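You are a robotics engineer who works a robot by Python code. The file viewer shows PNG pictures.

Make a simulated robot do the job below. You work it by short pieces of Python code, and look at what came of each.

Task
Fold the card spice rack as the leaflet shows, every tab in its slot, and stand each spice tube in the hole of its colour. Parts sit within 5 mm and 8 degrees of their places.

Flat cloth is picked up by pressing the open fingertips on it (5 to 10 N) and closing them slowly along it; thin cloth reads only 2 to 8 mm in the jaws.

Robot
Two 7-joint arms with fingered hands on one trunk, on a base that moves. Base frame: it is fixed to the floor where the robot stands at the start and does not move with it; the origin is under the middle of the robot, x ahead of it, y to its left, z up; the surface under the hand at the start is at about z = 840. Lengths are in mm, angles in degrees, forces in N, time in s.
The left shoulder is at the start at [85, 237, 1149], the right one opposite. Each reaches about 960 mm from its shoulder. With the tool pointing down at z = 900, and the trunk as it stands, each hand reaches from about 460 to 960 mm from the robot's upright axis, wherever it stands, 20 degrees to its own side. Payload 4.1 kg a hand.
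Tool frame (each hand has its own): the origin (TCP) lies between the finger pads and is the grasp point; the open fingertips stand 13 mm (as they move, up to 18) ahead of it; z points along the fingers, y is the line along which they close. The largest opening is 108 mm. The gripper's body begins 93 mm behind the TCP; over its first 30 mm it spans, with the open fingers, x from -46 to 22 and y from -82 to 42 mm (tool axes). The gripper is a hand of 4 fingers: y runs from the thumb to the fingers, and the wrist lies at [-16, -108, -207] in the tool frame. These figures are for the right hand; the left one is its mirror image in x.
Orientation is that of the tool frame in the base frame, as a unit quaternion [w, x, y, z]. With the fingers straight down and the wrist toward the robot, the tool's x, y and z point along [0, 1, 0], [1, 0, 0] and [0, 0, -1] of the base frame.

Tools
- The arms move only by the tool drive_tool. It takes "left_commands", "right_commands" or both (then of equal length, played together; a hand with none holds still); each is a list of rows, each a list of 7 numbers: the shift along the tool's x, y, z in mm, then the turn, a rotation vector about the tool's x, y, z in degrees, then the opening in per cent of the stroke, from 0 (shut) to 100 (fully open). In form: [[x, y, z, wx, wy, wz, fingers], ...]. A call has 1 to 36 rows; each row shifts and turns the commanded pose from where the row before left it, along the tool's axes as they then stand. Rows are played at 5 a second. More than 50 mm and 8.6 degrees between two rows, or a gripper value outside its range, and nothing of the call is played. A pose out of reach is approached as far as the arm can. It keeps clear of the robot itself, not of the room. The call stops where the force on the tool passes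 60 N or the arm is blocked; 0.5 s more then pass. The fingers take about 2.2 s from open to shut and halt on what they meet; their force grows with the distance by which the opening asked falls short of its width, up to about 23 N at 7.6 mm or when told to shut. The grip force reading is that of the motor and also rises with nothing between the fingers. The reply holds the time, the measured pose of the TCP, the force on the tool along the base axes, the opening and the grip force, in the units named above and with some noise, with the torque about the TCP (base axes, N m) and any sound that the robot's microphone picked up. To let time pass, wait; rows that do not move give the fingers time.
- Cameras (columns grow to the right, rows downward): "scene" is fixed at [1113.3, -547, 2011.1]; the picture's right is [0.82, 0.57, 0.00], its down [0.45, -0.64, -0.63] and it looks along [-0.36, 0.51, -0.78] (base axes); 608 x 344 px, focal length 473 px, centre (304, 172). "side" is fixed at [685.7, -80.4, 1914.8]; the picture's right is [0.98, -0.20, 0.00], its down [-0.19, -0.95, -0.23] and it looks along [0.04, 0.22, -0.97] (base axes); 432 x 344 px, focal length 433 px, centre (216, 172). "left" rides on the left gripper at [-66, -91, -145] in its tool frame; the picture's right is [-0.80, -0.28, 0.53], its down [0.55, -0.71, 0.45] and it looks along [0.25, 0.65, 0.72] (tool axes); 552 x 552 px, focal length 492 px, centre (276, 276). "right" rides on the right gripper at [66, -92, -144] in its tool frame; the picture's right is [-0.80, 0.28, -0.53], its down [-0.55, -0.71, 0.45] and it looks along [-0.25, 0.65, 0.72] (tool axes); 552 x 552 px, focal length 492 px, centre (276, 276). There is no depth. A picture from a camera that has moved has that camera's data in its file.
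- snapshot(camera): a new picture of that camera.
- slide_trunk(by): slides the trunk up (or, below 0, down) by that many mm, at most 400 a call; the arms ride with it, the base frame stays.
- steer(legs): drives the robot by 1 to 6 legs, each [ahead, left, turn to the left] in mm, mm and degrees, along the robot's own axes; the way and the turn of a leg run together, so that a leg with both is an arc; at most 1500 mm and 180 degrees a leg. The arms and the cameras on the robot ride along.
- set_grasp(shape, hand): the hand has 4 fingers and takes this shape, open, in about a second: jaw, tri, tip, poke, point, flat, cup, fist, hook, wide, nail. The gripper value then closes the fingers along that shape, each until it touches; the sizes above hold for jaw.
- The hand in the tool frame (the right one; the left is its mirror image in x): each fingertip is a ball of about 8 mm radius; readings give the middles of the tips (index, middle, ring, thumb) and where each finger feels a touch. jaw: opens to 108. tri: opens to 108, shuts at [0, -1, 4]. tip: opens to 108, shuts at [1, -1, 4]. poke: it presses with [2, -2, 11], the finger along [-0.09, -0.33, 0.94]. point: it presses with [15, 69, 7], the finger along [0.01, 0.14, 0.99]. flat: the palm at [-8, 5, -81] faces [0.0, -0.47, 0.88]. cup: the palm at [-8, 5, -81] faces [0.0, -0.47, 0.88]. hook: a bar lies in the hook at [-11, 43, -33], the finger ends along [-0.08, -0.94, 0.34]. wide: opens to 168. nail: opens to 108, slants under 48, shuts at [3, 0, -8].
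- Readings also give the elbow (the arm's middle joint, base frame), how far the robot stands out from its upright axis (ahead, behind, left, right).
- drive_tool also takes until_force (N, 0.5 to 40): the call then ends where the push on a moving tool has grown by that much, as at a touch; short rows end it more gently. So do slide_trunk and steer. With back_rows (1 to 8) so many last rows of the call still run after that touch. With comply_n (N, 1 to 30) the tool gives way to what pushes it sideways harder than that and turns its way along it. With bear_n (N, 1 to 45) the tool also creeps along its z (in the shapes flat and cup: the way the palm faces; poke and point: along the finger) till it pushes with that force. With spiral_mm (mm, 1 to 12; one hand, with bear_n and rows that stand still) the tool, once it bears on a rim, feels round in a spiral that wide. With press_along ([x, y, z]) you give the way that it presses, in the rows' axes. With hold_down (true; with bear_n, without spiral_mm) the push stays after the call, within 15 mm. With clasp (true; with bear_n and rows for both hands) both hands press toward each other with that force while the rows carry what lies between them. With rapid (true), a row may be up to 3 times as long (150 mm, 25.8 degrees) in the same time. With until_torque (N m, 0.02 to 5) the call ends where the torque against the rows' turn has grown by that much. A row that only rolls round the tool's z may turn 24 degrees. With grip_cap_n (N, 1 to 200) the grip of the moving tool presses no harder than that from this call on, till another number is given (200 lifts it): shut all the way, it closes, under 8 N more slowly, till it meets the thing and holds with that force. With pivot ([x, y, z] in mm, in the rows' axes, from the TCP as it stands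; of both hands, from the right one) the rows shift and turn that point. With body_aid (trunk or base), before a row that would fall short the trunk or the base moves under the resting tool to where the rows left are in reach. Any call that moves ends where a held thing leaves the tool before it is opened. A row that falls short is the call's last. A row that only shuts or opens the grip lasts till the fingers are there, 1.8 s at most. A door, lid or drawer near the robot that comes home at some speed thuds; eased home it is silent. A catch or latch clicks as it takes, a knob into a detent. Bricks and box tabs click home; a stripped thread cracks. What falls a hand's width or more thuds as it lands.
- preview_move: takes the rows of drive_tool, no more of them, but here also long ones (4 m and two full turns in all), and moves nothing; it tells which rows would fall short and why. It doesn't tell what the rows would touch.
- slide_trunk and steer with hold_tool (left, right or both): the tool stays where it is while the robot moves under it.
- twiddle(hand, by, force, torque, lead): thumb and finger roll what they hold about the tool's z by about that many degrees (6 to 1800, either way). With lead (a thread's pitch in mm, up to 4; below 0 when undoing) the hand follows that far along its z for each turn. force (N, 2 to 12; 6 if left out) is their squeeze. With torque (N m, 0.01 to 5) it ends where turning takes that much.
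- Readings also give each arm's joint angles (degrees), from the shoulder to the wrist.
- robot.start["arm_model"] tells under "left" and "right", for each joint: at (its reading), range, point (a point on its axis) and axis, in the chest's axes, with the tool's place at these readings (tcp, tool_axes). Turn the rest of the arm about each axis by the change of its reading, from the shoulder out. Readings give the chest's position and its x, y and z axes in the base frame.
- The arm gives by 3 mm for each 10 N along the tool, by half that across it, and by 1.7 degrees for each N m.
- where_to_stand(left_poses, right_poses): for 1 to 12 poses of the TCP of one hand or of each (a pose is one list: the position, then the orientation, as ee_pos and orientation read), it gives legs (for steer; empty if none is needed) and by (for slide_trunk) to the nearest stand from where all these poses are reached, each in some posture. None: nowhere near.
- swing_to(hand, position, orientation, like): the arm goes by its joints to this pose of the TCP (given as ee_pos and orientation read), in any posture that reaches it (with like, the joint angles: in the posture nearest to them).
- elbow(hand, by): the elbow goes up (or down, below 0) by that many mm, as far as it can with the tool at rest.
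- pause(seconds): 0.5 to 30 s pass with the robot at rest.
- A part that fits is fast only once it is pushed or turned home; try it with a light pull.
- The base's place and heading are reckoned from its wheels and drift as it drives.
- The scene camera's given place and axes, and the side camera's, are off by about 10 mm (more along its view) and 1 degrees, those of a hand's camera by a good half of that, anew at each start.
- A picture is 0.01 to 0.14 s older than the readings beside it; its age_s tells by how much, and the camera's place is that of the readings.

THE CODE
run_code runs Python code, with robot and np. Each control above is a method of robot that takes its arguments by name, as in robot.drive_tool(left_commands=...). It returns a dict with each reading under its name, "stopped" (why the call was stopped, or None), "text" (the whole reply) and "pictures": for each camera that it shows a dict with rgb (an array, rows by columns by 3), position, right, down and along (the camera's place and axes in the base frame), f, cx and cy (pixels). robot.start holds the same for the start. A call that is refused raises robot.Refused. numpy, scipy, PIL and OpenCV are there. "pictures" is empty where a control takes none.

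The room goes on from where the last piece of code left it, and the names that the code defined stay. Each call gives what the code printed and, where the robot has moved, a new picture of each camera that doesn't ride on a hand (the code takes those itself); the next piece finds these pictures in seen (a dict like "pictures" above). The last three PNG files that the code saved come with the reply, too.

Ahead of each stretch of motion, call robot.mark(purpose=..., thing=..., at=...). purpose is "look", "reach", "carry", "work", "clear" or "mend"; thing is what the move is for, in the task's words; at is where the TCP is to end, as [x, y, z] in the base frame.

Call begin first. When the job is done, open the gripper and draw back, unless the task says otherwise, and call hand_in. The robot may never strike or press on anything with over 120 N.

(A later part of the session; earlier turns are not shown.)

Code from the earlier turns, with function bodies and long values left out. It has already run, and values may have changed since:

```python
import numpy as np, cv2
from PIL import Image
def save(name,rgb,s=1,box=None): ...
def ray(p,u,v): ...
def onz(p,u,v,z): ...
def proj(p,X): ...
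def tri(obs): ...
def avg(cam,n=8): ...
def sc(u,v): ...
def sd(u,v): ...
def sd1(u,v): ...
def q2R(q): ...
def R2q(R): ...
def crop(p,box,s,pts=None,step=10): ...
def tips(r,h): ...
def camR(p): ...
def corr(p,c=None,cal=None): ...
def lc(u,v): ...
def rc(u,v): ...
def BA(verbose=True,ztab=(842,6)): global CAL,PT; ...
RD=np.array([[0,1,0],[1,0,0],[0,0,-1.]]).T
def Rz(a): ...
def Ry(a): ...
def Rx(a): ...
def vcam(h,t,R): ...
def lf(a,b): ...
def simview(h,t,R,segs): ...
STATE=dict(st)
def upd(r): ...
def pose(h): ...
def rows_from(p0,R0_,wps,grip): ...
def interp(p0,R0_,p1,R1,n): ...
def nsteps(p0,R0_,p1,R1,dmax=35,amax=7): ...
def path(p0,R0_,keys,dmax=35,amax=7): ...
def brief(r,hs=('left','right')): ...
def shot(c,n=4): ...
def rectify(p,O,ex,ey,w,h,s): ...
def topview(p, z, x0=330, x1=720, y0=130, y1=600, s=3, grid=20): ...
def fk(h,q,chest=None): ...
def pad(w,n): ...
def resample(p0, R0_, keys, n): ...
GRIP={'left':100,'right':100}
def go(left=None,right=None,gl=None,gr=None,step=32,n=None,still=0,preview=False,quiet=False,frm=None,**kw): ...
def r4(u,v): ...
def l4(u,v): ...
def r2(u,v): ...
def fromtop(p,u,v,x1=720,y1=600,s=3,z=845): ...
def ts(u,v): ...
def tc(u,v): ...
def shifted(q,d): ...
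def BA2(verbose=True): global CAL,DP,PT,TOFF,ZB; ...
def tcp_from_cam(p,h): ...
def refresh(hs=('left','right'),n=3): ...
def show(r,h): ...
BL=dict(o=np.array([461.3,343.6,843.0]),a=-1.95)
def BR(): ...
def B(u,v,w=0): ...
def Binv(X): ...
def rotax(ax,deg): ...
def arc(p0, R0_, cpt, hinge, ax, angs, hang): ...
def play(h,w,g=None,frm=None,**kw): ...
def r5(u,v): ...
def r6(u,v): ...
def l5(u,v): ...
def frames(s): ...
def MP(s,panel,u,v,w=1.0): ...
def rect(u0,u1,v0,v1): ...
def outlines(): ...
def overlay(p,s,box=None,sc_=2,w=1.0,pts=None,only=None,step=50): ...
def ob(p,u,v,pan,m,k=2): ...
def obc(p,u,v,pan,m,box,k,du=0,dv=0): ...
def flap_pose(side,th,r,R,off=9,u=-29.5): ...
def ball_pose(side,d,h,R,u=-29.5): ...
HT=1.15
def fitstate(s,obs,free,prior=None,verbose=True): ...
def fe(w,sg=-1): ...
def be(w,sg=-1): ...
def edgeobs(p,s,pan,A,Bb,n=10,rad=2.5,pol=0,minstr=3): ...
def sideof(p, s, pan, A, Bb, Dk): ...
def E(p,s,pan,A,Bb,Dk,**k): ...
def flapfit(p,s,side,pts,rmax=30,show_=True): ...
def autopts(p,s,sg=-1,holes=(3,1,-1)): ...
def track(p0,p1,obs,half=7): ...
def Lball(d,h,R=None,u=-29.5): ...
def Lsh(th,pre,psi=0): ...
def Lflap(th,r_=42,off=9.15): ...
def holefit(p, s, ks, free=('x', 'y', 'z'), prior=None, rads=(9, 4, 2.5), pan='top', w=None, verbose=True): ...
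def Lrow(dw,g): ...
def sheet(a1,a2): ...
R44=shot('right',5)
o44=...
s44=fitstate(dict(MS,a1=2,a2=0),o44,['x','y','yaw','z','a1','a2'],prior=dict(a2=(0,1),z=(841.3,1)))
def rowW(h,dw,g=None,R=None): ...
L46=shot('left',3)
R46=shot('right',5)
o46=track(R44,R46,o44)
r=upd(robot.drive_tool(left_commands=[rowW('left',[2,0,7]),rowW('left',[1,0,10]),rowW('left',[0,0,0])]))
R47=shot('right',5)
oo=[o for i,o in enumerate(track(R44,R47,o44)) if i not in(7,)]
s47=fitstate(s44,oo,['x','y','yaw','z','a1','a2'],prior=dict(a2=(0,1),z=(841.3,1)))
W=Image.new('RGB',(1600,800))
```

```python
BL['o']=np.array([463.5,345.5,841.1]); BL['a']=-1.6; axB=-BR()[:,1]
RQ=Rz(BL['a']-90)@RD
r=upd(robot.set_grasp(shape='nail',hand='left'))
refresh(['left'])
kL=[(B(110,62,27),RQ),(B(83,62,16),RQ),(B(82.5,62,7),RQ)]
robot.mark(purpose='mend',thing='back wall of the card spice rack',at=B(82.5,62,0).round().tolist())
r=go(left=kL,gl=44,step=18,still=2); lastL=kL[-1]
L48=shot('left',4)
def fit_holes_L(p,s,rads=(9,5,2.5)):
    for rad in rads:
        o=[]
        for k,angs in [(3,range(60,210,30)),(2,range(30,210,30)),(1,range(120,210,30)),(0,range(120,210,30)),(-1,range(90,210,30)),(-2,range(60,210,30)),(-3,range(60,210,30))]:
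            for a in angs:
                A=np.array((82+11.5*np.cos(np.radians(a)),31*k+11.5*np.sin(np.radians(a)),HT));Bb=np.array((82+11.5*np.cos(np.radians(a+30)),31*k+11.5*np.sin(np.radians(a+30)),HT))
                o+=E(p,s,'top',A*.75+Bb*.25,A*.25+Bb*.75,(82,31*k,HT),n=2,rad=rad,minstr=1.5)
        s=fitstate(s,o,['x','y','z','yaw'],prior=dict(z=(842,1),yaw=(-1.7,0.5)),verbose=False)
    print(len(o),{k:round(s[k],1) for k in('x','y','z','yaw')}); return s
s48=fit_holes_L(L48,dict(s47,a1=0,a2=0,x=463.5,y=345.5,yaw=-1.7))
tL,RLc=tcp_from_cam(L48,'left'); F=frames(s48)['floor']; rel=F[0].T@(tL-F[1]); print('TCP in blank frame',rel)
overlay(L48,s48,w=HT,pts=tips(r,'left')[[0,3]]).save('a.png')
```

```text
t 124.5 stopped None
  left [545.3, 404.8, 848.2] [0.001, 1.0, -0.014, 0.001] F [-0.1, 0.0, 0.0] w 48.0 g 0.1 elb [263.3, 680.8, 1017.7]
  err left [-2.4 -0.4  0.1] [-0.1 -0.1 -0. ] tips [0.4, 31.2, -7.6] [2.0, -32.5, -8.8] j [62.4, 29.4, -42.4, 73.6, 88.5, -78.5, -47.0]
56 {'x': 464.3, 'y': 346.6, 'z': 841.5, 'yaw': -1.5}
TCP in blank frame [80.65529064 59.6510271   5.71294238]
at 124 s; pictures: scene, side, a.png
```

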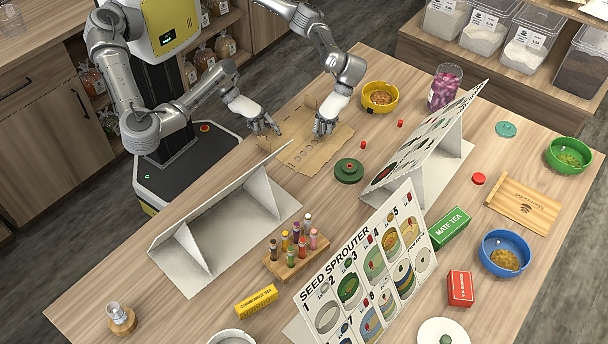

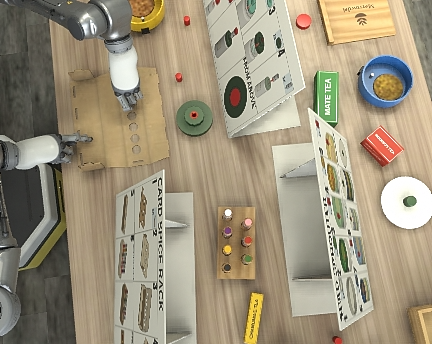

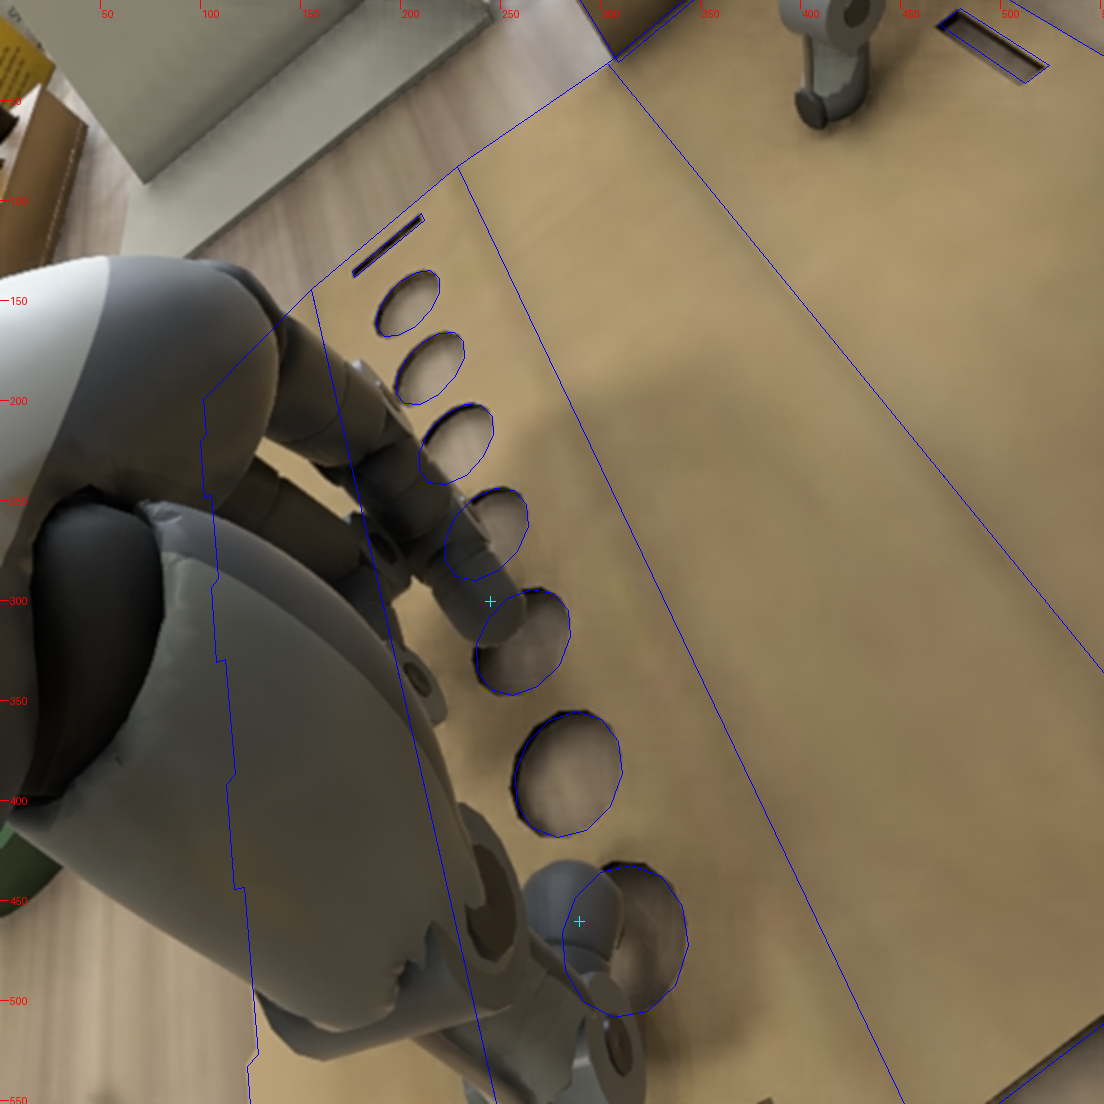

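```python
r=upd(robot.drive_tool(left_commands=[rowW('left',[0.8,2.0,-3.5],44),rowW('left',[0,0,0],44)]))
r=upd(robot.drive_tool(left_commands=[[0,0,0,0,0,0,44]]*6,bear_n=3)); show(r,'left')
assert r['left_ee_pos'][2]<841.5
r=upd(robot.drive_tool(left_commands=[[0,0,0,0,0,0,0]]*4,bear_n=3,grip_cap_n=7)); show(r,'left'); GRIP['left']=0
L49=shot('left',3); s49=fit_holes_L(L49,s48); tL,RLc=tcp_from_cam(L49,'left'); F=frames(s49)['floor']; rel=F[0].T@(tL-F[1]); print('TCP in blank frame',rel)
overlay(L49,s49,(150,220,450,520),4,w=HT,step=20).save('a.png')
```

```text
left stopped None {'ee_pos': [547.8, 406.5, 840.4], 'orientation': [0.001, 1.0, -0.014, 0.001], 'ft_force': [0.4, -0.6, 2.8], 'mean force': [0.17, -0.13, 0.94], 'wrist_torque': [-0.06, 0.04, -0.05], 'width': 47.8, 'grip_force': 0.0, 'fingertips': [[0.4, 31.2, -7.6], [8.9, -4.0, -50.1], [26.5, -6.9, -60.4], [2.0, -32.5, -8.8]], 'touch': [[-3.1, 28.9, 1.0], None, None, [-3.2, -28.5, 0.9]]}
left stopped None {'ee_pos': [547.7, 406.8, 840.4], 'orientation': [0.002, 1.0, -0.014, 0.0], 'ft_force': [0.0, 0.4, 4.1], 'mean force': [-0.18, -0.64, 2.59], 'wrist_torque': [-0.05, 0.05, 0.01], 'width': 32.8, 'grip_force': 7.0, 'fingertips': [[-1.3, 24.4, -7.8], [9.1, -4.3, -55.9], [27.1, -6.3, -65.0], [0.9, -25.2, -8.9]], 'touch': [[-1.4, 20.3, -1.0], None, None, [3.6, -19.7, -0.3]]}
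56 {'x': 464.7, 'y': 345.5, 'z': 841.5, 'yaw': -1.5}
TCP in blank frame [81.58731821 61.97751149 -1.61325761]
at 128 s; pictures: scene, side, a.png
```

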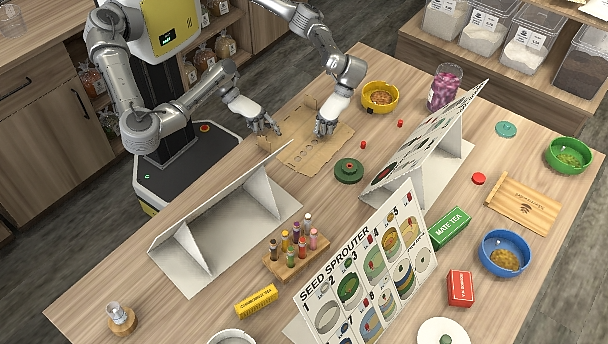

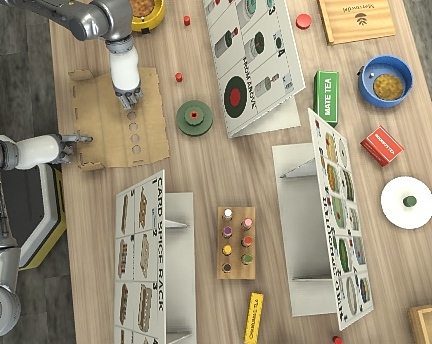

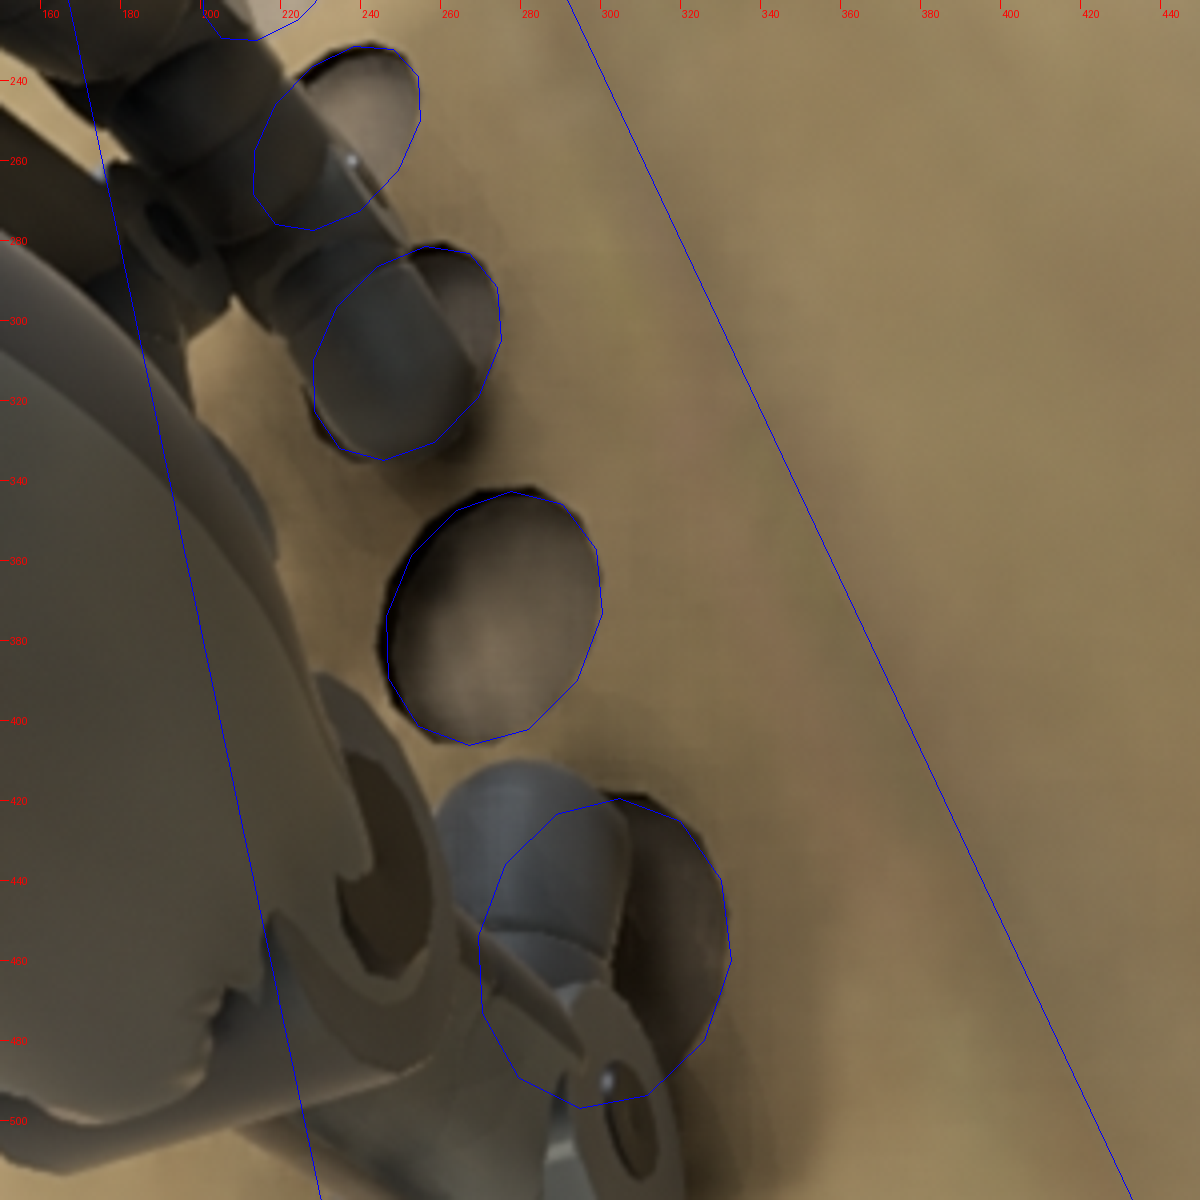

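```python
BL['o']=np.array([464.5,346.0,841.1]); BL['a']=-1.5; axB=-BR()[:,1]; RQ=Rz(BL['a']-90)@RD
pB0,RB0=tL,RLc; cB=np.array([1,0,-0.7]); c0=np.array([82.6,Binv(tL)[1],-0.4]); BL['o']=BL['o']+(pB0+RB0@cB-B(*c0))*[1,1,1]; print(BL)
seq=[(4.5,2),(10.5,4),(17,6),(24,7.5),(31,9),(37,10),(33,9.3),(26,7.7),(19,6.2),(13,5),(8.5,4.2),(8,4),(8,4),(8,4)]
w=[sheet(*a) for a in seq]
robot.mark(purpose='work',thing='back wall of the card spice rack',at=w[-1][0].round().tolist())
r=play('left',w,[0]*12+[44,44],frm=(pB0,RB0),grip_cap_n=9); lastL=w[-1] if not r['stopped'] else pose('left'); show(r,'right')
BL['o'][2]=841.1
R50=shot('right',4); overlay(R50,dict(s44,a1=7,a2=4),w=HT).save('b.png')
```

```text
{'o': array([464.68688161, 345.99599357, 840.99945341]), 'a': -1.5}
left stopped stopped in row 8 (left hand): the held thing left the tool; the commanded pose is now the measured one {'ee_pos': [527.8, 405.8, 894.6], 'orientation': [0.007, 0.922, -0.014, 0.386], 'ft_force': [-0.1, -0.4, -0.2], 'wrist_torque': [0.0, -0.02, 0.03], 'width': 8.5, 'grip_force': 0.1, 'fingertips': [[-2.4, 12.7, -7.5], [8.6, -4.3, -51.2], [27.0, -6.5, -59.8], [-0.6, -14.0, -9.1]]}
right stopped stopped in row 8 (left hand): the held thing left the tool; the commanded pose is now the measured one {'ee_pos': [364.2, 282.6, 832.2], 'orientation': [0.067, 0.679, 0.726, 0.084], 'ft_force': [-0.3, -0.9, 17.2], 'still pressing with': 16, 'wrist_torque': [0.33, -1.14, 0.01], 'width': 103.5, 'grip_force': 0.0, 'fingertips': [[14.9, 68.0, 0.2], [-11.6, -7.4, -60.9], [-27.0, -11.0, -68.3], [10.7, 33.8, -28.8]], 'touch': [[14.9, 66.6, 4.2], None, None, None]}
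at 130 s; pictures: scene, side, b.png
```

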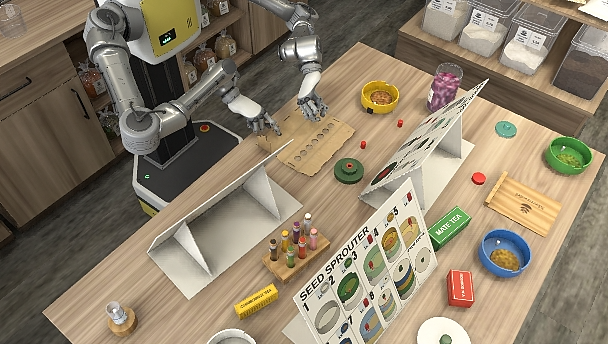

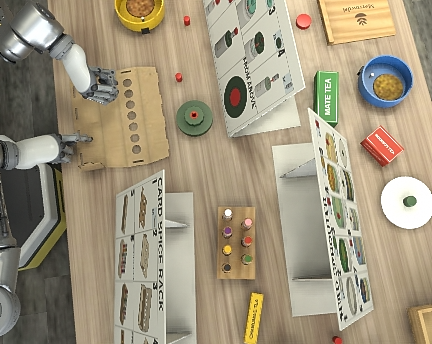

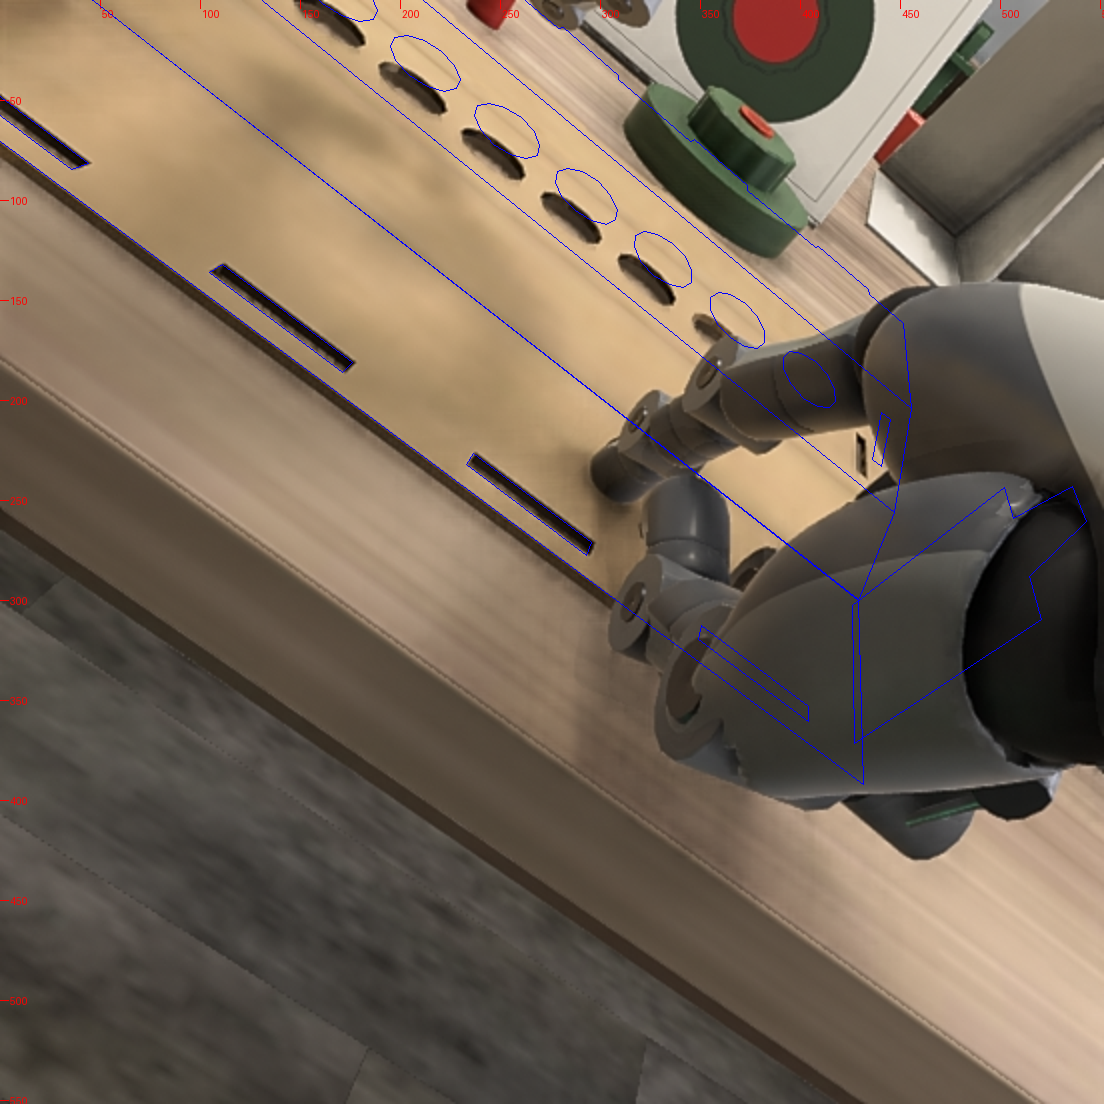

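```python
L50=shot('left',4)
oo=track(R44,R50,o44); s50=fitstate(s44,oo,['x','y','yaw','z','a1','a2'],prior=dict(a2=(0,1),z=(841.3,1)))
W=Image.new('RGB',(1600,800)); W.paste(overlay(R50,s50,(190,0,390,200),4,w=HT,step=20),(0,0)); W.paste(overlay(L50,s50,(190,100,390,300),4,w=HT,step=20),(800,0)); W.save('a.png')
BL['o']=np.array([464.5,345.7,841.1]); BL['a']=-1.45; axB=-BR()[:,1]
IDXL=np.array([-15,68.4,0.3]); RBALL=7.3
def RLp_(yaw,tilt): return Rz(BL['a']+yaw)@Ry(-tilt)@RD
def Lidx(u,v,h,R): return (B(u,v,h)-R@IDXL,R)
def chain(a1,a2,a3,s=49.2):
    t=np.radians([a1,a1+a2,a1+a2+a3]); c2=52*np.array([np.cos(t[0]),np.sin(t[0])]); c3=c2+60*np.array([np.cos(t[1]),np.sin(t[1])])
    if s>=0: return c3+s*np.array([np.cos(t[2]),np.sin(t[2])]),t[2]
    return c3+s*np.array([np.cos(t[1]),np.sin(t[1])]),t[1]
def hook(a1,a2,a3,pre,yaw,tilt,v=31,s0=52.2):
    b=a1+a2+a3; s=s0-RBALL*np.radians(max(0,b-90)); e,t=chain(a1,a2,a3,s)
    e=e+HT*np.array([np.sin(t),-np.cos(t)])*min(1,b/60)
    n=np.array([1,0]) if b<90 else np.array([np.sin(t),-np.cos(t)])
    c=e+RBALL*n-pre*e/np.linalg.norm(e)
    return Lidx(c[0],v,c[1],RLp_(yaw,tilt))
ST1=[(6,3,1,2,-45,4),(12,8,3,2,-46,4),(20,15,6,2,-48,5),(30,22,9,1.5,-51,6),(41,27,11,1,-55,8),(52,30,12,1,-60,10),(63,32,12,1,-65,11),(73,33,12,1,-70,12),(82,33,12,1,-74,12)]
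R0h=RLp_(-45,4)
kL=[Lidx(150,35,60,RLp_(-60,2)),Lidx(177,31,35,R0h),Lidx(177,31,12,R0h)]
refresh(['left'])
go(left=kL+[Lidx(171,31,6,R0h)]+[hook(*a) for a in ST1],gl=0,step=22,preview=True)
print([Binv(hook(*a)[0]+hook(*a)[1]@IDXL).round() for a in ST1])
```

```text
{'x': 464.3, 'y': 345.5, 'yaw': -1.3, 'z': 842.3, 'roll': 0, 'pitch': 0, 'aR': 90, 'aL': 90.5, 'a1': 2.0, 'a2': -0.1, 'a3': 0}
[[0.1, 1.0], [-0.6, -0.7], [0.9, -0.0], [-0.3, -2.0], [-0.6, 0.6], [-0.4, 0.1], [0.5, 0.2], [0.7, 0.7], [-0.2, 0.2], [0.3, -0.5]]
every row is in reach
left fingertips at the last pose, as now bent (base frame): [[422.0, 437.0, 983.0], [428.0, 462.0, 1023.0], [444.0, 472.0, 1031.0], [417.0, 458.0, 981.0]]
[array([168.,  31.,  23.]), array([161.,  31.,  51.]), array([144.,  31.,  85.]), array([115.,  31., 117.]), array([ 80.,  31., 140.]), array([ 45.,  31., 152.]), array([ 12.,  31., 155.]), array([-17.,  31., 153.]), array([-40.,  31., 148.])]
at 130 s; pictures: scene, side, a.png
```

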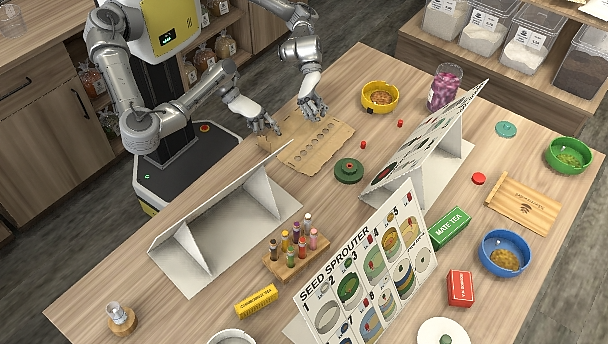

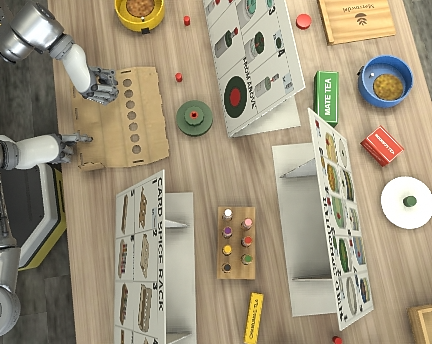

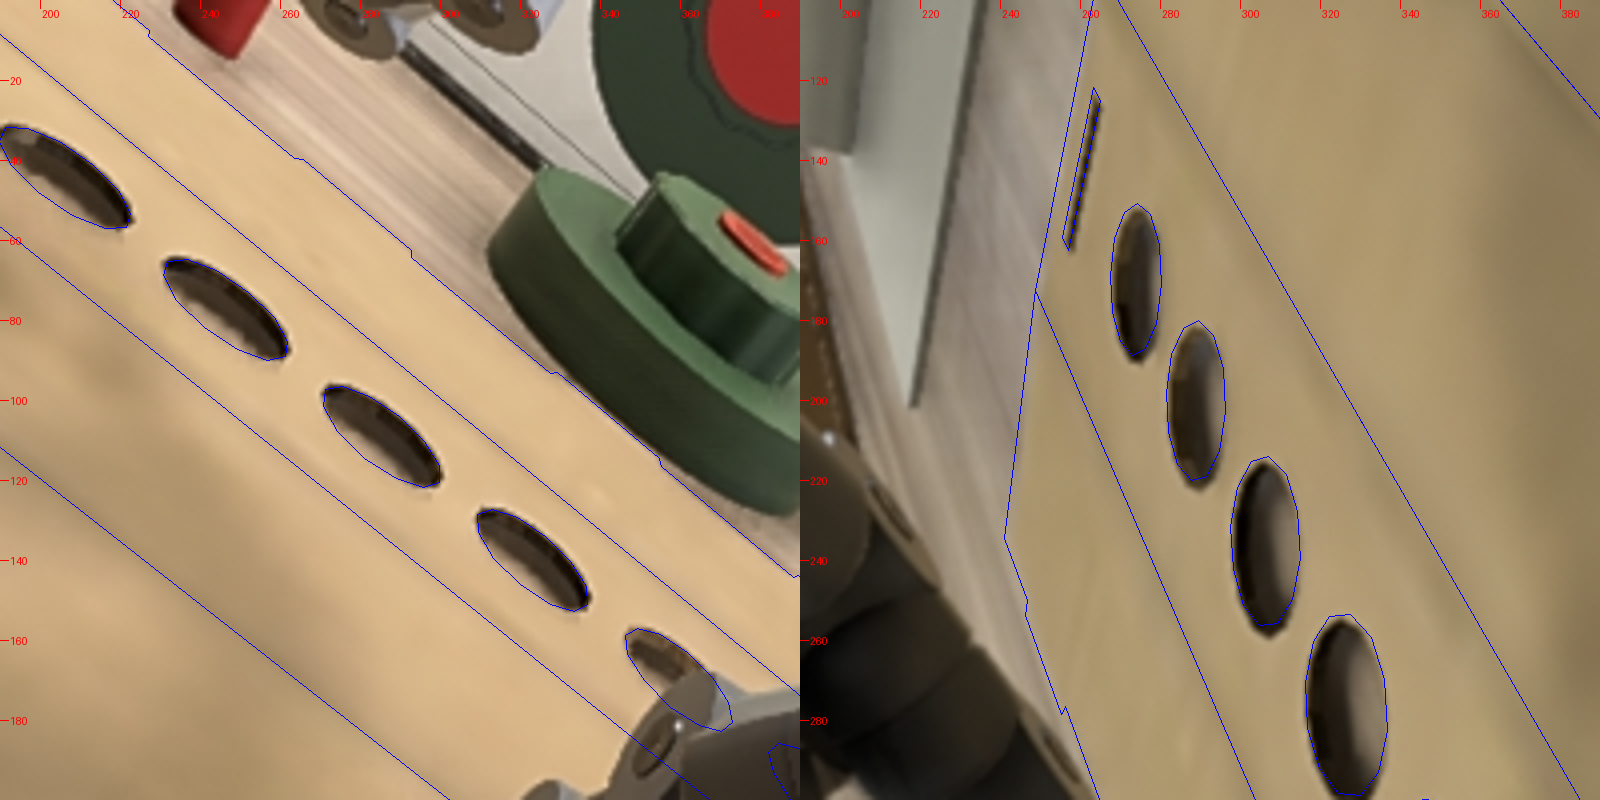

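```python
ps=shot('scene'); pd=shot('side'); pl=shot('left'); pr=shot('right')
from PIL import Image
im=Image.new('RGB',(1216+0,688)); 
a=Image.fromarray(ps['rgb'].astype(np.uint8)).resize((1216,688),Image.LANCZOS); a.save('/tmp/a.png')
b=Image.fromarray(pd['rgb'].astype(np.uint8)).resize((1296,1032),Image.LANCZOS); b.save('/tmp/b.png')
c=Image.new('RGB',(1104,552)); c.paste(Image.fromarray(pl['rgb'].astype(np.uint8)),(0,0)); c.paste(Image.fromarray(pr['rgb'].astype(np.uint8)),(552,0)); c.save('/tmp/c.png')
```

```text
at 130 s; pictures: a.png, b.png, c.png
```

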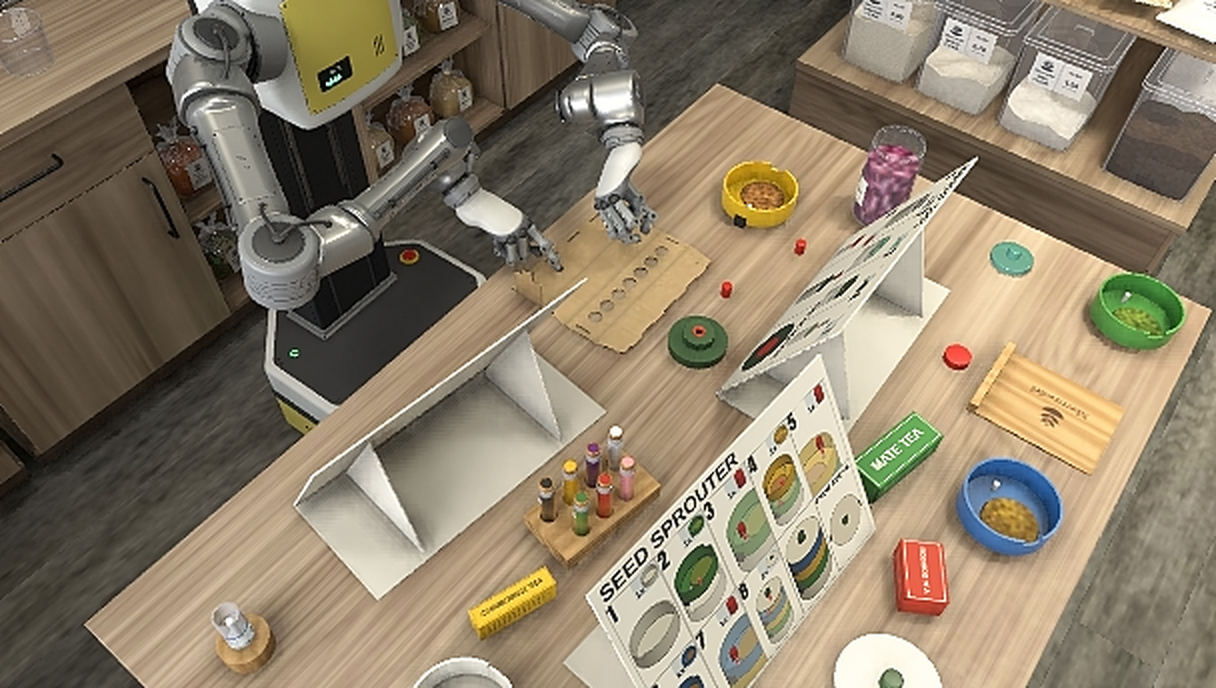

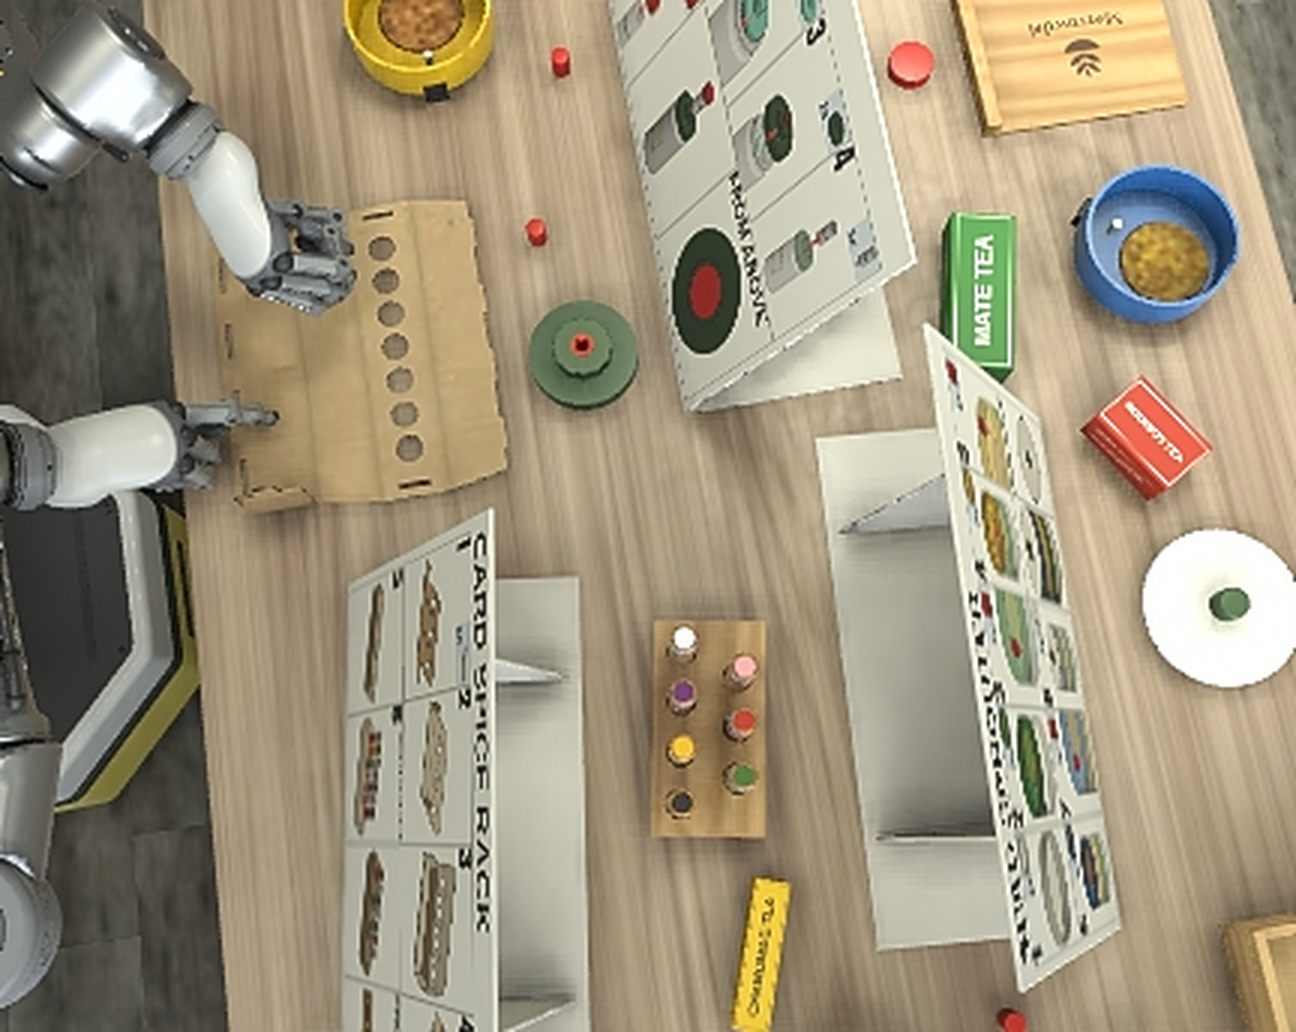

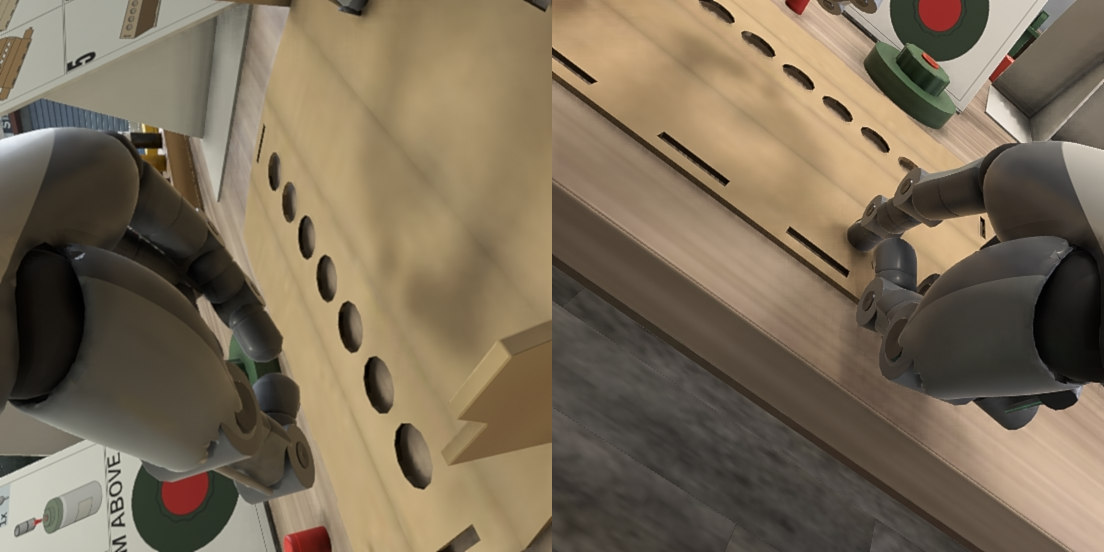

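```python
refresh()
p,R=pose('left'); print(p,R.round(2))
for nm,x in [('idx',IDXL),('thumb open',(7,-61,2)),('ring open',(28,62,0)),('corner',(51,75,8)),('corner',(51,-56,8)),('corner',(-26,75,8)),('corner',(-26,-56,8))]:
    print(nm,Binv(p+R@np.array(x,float)).round(1))
for k in kL: print(Binv(k[0]+k[1]@IDXL).round(1))
go(left=kL,preview=True)
```

```text
[530.01 406.38 893.71] [[ 0.7  -0.03  0.71]
 [-0.02 -1.   -0.02]
 [ 0.71 -0.   -0.7 ]]
idx [53.2 -6.  41.6]
thumb open [ 70.7 123.3  56.3]
ring open [83.2  0.2 72.4]
corner [105.  -13.   83.1]
corner [105.9 118.   83.3]
corner [ 50.8 -12.6  28.4]
corner [ 51.8 118.4  28.6]
[150.  35.  60.]
[177.  31.  35.]
[177.  31.  12.]
every row is in reach
left fingertips at the last pose, as now bent (base frame): [[610.0, 423.0, 856.0], [607.0, 444.0, 899.0], [617.0, 459.0, 908.0], [596.0, 439.0, 856.0]]
at 130 s; pictures: scene, side
```

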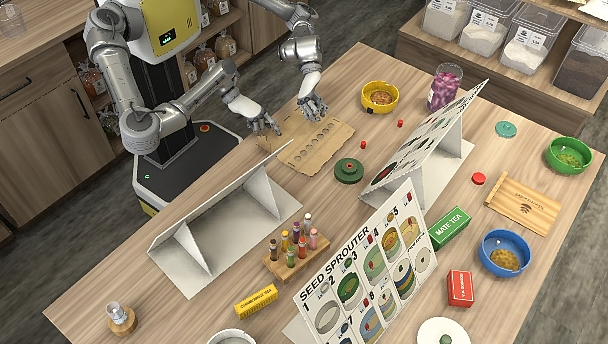

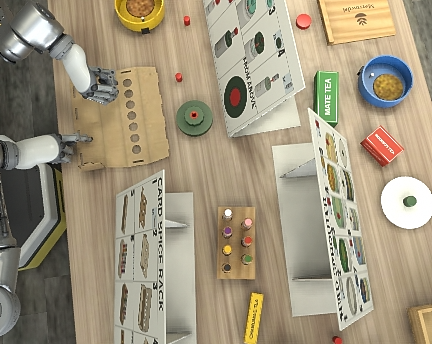

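```python
print(GRIP)
robot.mark(purpose='reach',thing='back wall of the card spice rack (far edge of the blank)',at=[float(x) for x in kL[-1][0].round(0)])
r=upd(robot.set_grasp(shape='point',hand='left')); GRIP['left']=100; show(r,'left')
refresh(['left'])
r=go(left=kL,gl=100,step=30,grip_cap_n=200)
refresh()
p,R=pose('left'); print('idx',Binv(p+R@IDXL).round(1),tips(r,'left'))
pl=shot('left'); pr=shot('right')
c=Image.new('RGB',(1104,552)); c.paste(Image.fromarray(pl['rgb']),(0,0)); c.paste(Image.fromarray(pr['rgb']),(552,0)); c.save('/tmp/c.png')
print(r['text'])
```

```text
{'left': 44, 'right': 0}
left stopped None {'ee_pos': [527.9, 405.7, 894.3], 'orientation': [0.007, 0.922, -0.014, 0.386], 'ft_force': [-0.7, 0.1, 0.1], 'wrist_torque': [0.03, 0.03, 0.0], 'width': 0.0, 'grip_force': 0.1, 'fingertips': [[-15.7, 71.8, -1.2], [11.1, -7.8, -58.5], [26.9, -12.6, -63.2], [-10.4, 36.6, -29.2]]}
t 134.9 stopped None
  left [607.4, 432.4, 848.6] [0.031, 0.928, 0.37, 0.013] F [-0.1, 0.6, -1.1] w 103.7 g 0.0 elb [236.6, 695.0, 975.7]
  err left [ 1.3  0.4 -0. ] [ 0.2  0.1 -0.1] tips [-15.5, 67.3, 0.2] [-10.6, 33.9, -29.8] j [54.5, 29.1, -38.2, 81.3, 57.2, -65.5, -1.6]
idx [177.1  28.3  11.5] [[642.36022654 372.9960607  852.90517787]
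 [607.13397811 447.98153108 909.07706277]
 [617.2236628  461.89091046 915.70031185]
 [621.5751943  401.98984001 880.59837552]]
time_s: 134.9
left_ee_pos: [607.4, 432.4, 848.6]
left_orientation: [0.031, 0.928, 0.37, 0.013]
left_ft_force: [-0.1, 0.6, -1.1]
left_wrist_torque: [0.0, 0.04, 0.0]
left_width: 103.7
left_grip_force: 0.0
left_shape: point
left_fingertips: [[-15.5, 67.3, 0.2], [10.6, -7.4, -61.1], [27.5, -10.1, -67.9], [-10.6, 33.9, -29.8]]
left_joint angles: [54.5, 29.1, -38.2, 81.3, 57.2, -65.5, -1.6]
left_elbow: [236.6, 695.0, 975.7]
right_ee_pos: [364.5, 282.4, 832.2]
right_orientation: [0.068, 0.679, 0.726, 0.085]
right_ft_force: [0.6, -0.3, 16.5]
right_still pressing with: 16
right_wrist_torque: [0.31, -1.1, 0.05]
right_width: 103.7
right_grip_force: 0.0
right_shape: point
right_fingertips: [[15.1, 67.1, -0.3], [-11.6, -7.4, -60.9], [-27.0, -11.0, -68.3], [10.7, 33.8, -28.8]]
right_touch: [[14.6, 67.5, 3.5], -, -, -]
right_joint angles: [66.4, 44.6, -72.0, 127.1, -154.2, 89.9, -89.4]
right_elbow: [247.7, -74.6, 1068.1]
left joints allow a turn about the tool's z of: [50.0, -140.0]
trunk travel left (down, up): [-645.0, 295.0]
robot x, y, heading: [-170.5, 340.6, 0.4]
stands out: [833.0, 289.0, 438.0, 481.0]
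chest position: [-166.3, 340.6, 1138.5]
chest axes: [[1.0, 0.0028, -0.0032], [-0.0028, 1.0, -0.0001], [0.0032, 0.0001, 1.0]]
at 135 s; pictures: scene, side, c.png
```

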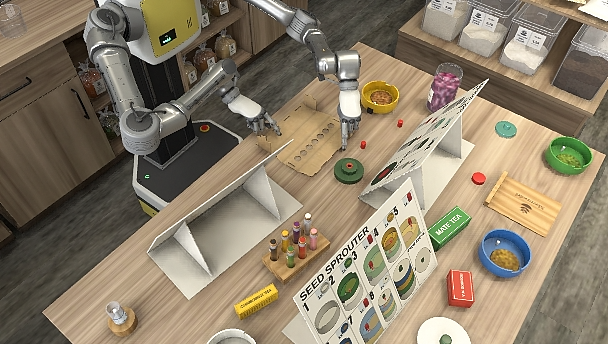

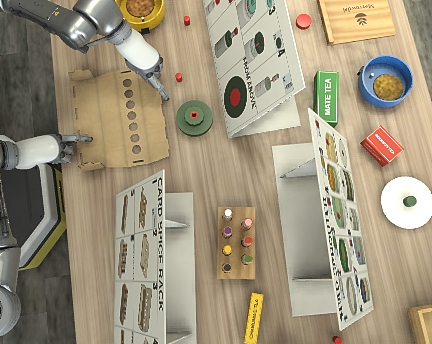

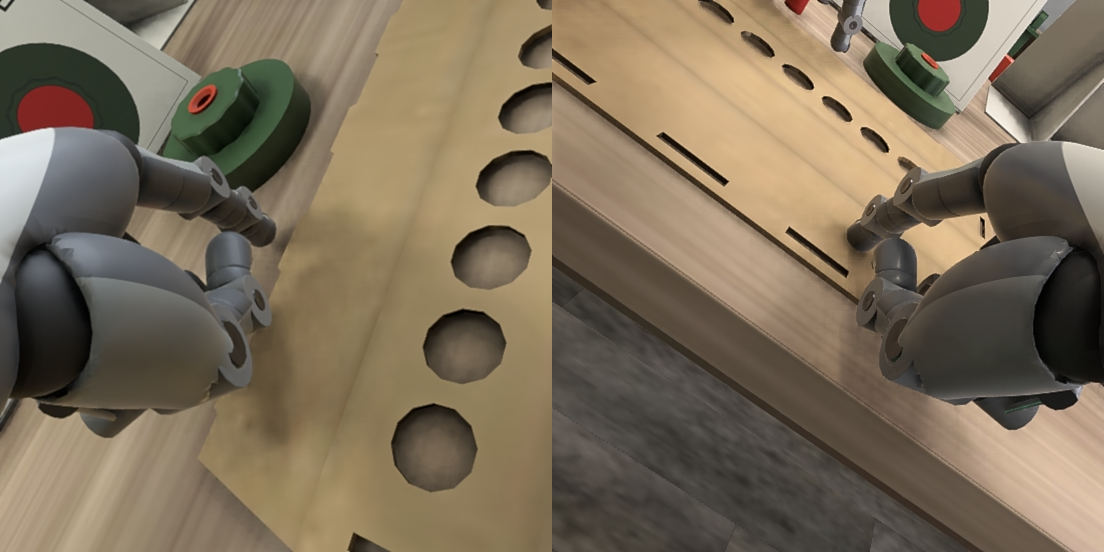

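```python
p,R=pose('left')
robot.mark(purpose='reach',thing='back wall of the card spice rack (far edge of the blank)',at=[604,433,844])
r=upd(robot.drive_tool(left_commands=[rowW('left',(0,1.5,-3))]+[[0,0,0,0,0,0,100]]*4,bear_n=2,press_along=[float(x) for x in R.T@np.array([0,0,-1.])])); show(r,'left')
refresh()
p,R=pose('left'); print('idx',Binv(p+R@IDXL).round(1),p)
pl=shot('left'); pr=shot('right')
c=Image.new('RGB',(1500,750)); c.paste(overlay(pl,s50,(180,150,330,300),5,HT),(0,0)); c.paste(overlay(pr,s50,(230,0,380,150),5,HT),(750,0)); c.save('/tmp/c.png')
```

```text
left stopped None {'ee_pos': [606.2, 432.6, 842.3], 'orientation': [0.031, 0.929, 0.37, 0.014], 'ft_force': [-0.2, -0.7, 0.3], 'mean force': [-0.01, -0.25, 0.03], 'wrist_torque': [-0.03, -0.04, 0.01], 'width': 103.7, 'grip_force': 0.2, 'fingertips': [[-15.5, 67.3, 0.2], [10.6, -7.4, -61.1], [27.5, -10.1, -67.9], [-10.6, 33.9, -29.8]], 'touch': [[-15.0, 66.6, 6.1], None, None, None]}
idx [176.3  30.8   4.5] [605.66 432.01 841.08]
at 136 s; pictures: scene, side, c.png
```

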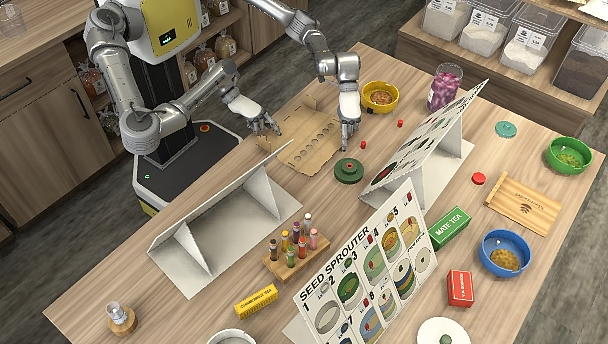

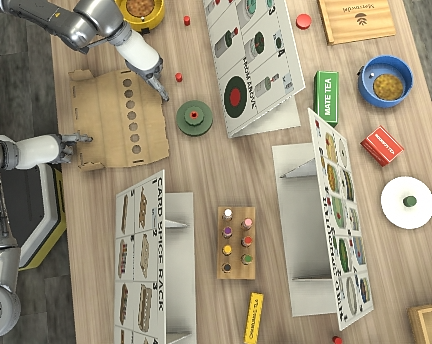

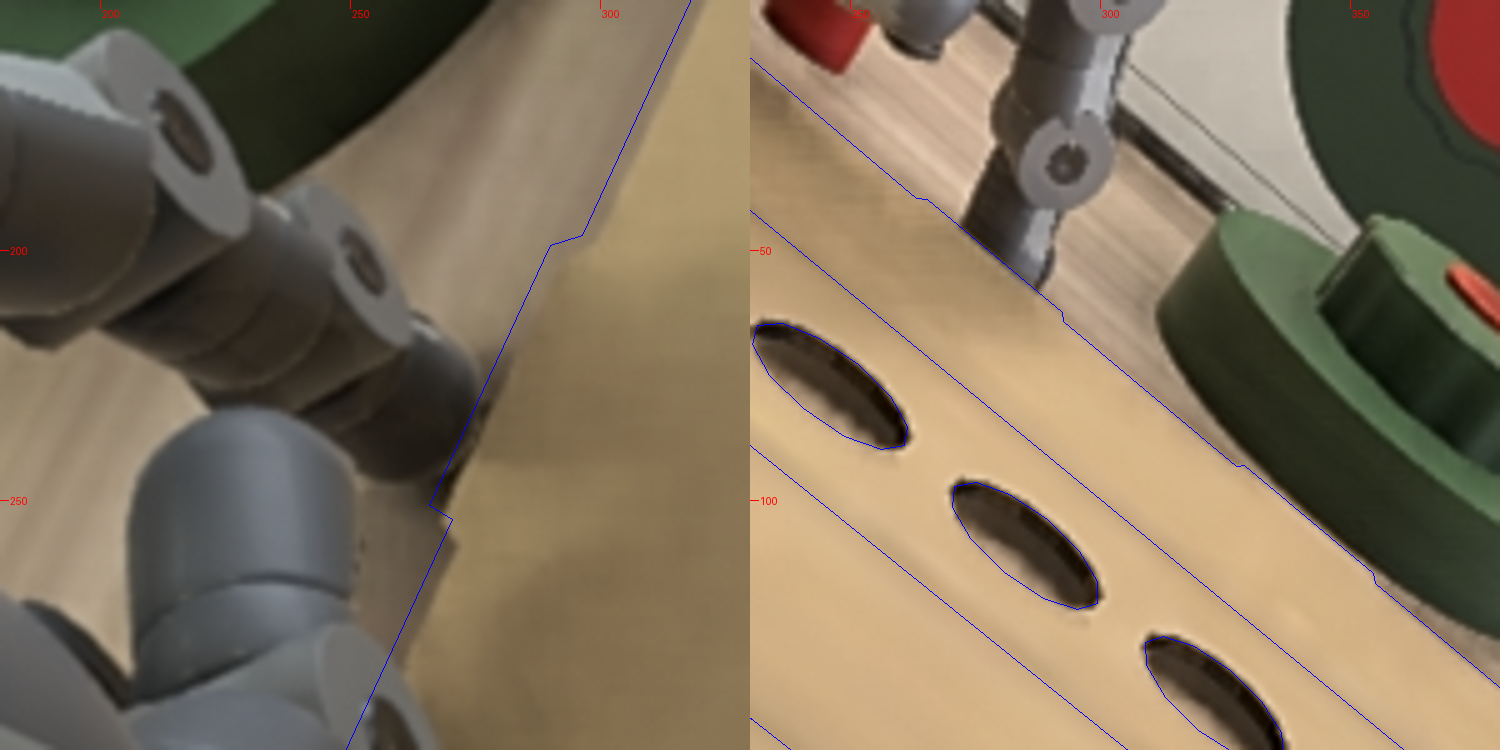

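```python
robot.mark(purpose='reach',thing='back wall of the card spice rack (far edge of the blank)',at=[599,432,842])
r=upd(robot.drive_tool(left_commands=[rowW('left',(-3.5,0,0.7)),rowW('left',(-3.3,0,0))]+[[0,0,0,0,0,0,100]]*3)); show(r,'left'); show(r,'right')
refresh()
p,R=pose('left'); print('idx',Binv(p+R@IDXL).round(1),p)
pl=shot('left'); pr=shot('right')
c=Image.new('RGB',(1500,750)); c.paste(overlay(pl,s50,(180,150,330,300),5,HT),(0,0)); c.paste(overlay(pr,s50,(230,0,380,150),5,HT),(750,0)); c.save('/tmp/c.png')
```

```text
left stopped None {'ee_pos': [600.3, 432.9, 841.5], 'orientation': [0.032, 0.928, 0.37, 0.015], 'ft_force': [1.2, 0.6, 0.7], 'mean force': [0.74, 0.11, 0.39], 'wrist_torque': [-0.03, 0.0, 0.11], 'width': 0.1, 'grip_force': 0.1, 'fingertips': [[-15.0, 67.7, 0.2], [10.6, -7.4, -61.1], [27.5, -10.1, -67.9], [-10.6, 33.9, -29.8]], 'touch': [[-17.6, 64.8, 2.2], None, None, None]}
right stopped None {'ee_pos': [364.4, 282.4, 832.2], 'orientation': [0.068, 0.679, 0.726, 0.085], 'ft_force': [0.5, 0.0, 17.0], 'mean force': [0.25, 0.26, 16.78], 'still pressing with': 16, 'wrist_torque': [0.3, -1.14, 0.03], 'width': 103.7, 'grip_force': 0.1, 'fingertips': [[14.6, 68.4, -0.1], [-11.6, -7.4, -60.9], [-27.0, -11.0, -68.3], [10.7, 33.8, -28.8]], 'touch': [[15.4, 67.2, 3.7], None, None, None]}
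idx [170.1  31.3   4.2] [599.24 432.51 840.71]
at 138 s; pictures: scene, side, c.png
```

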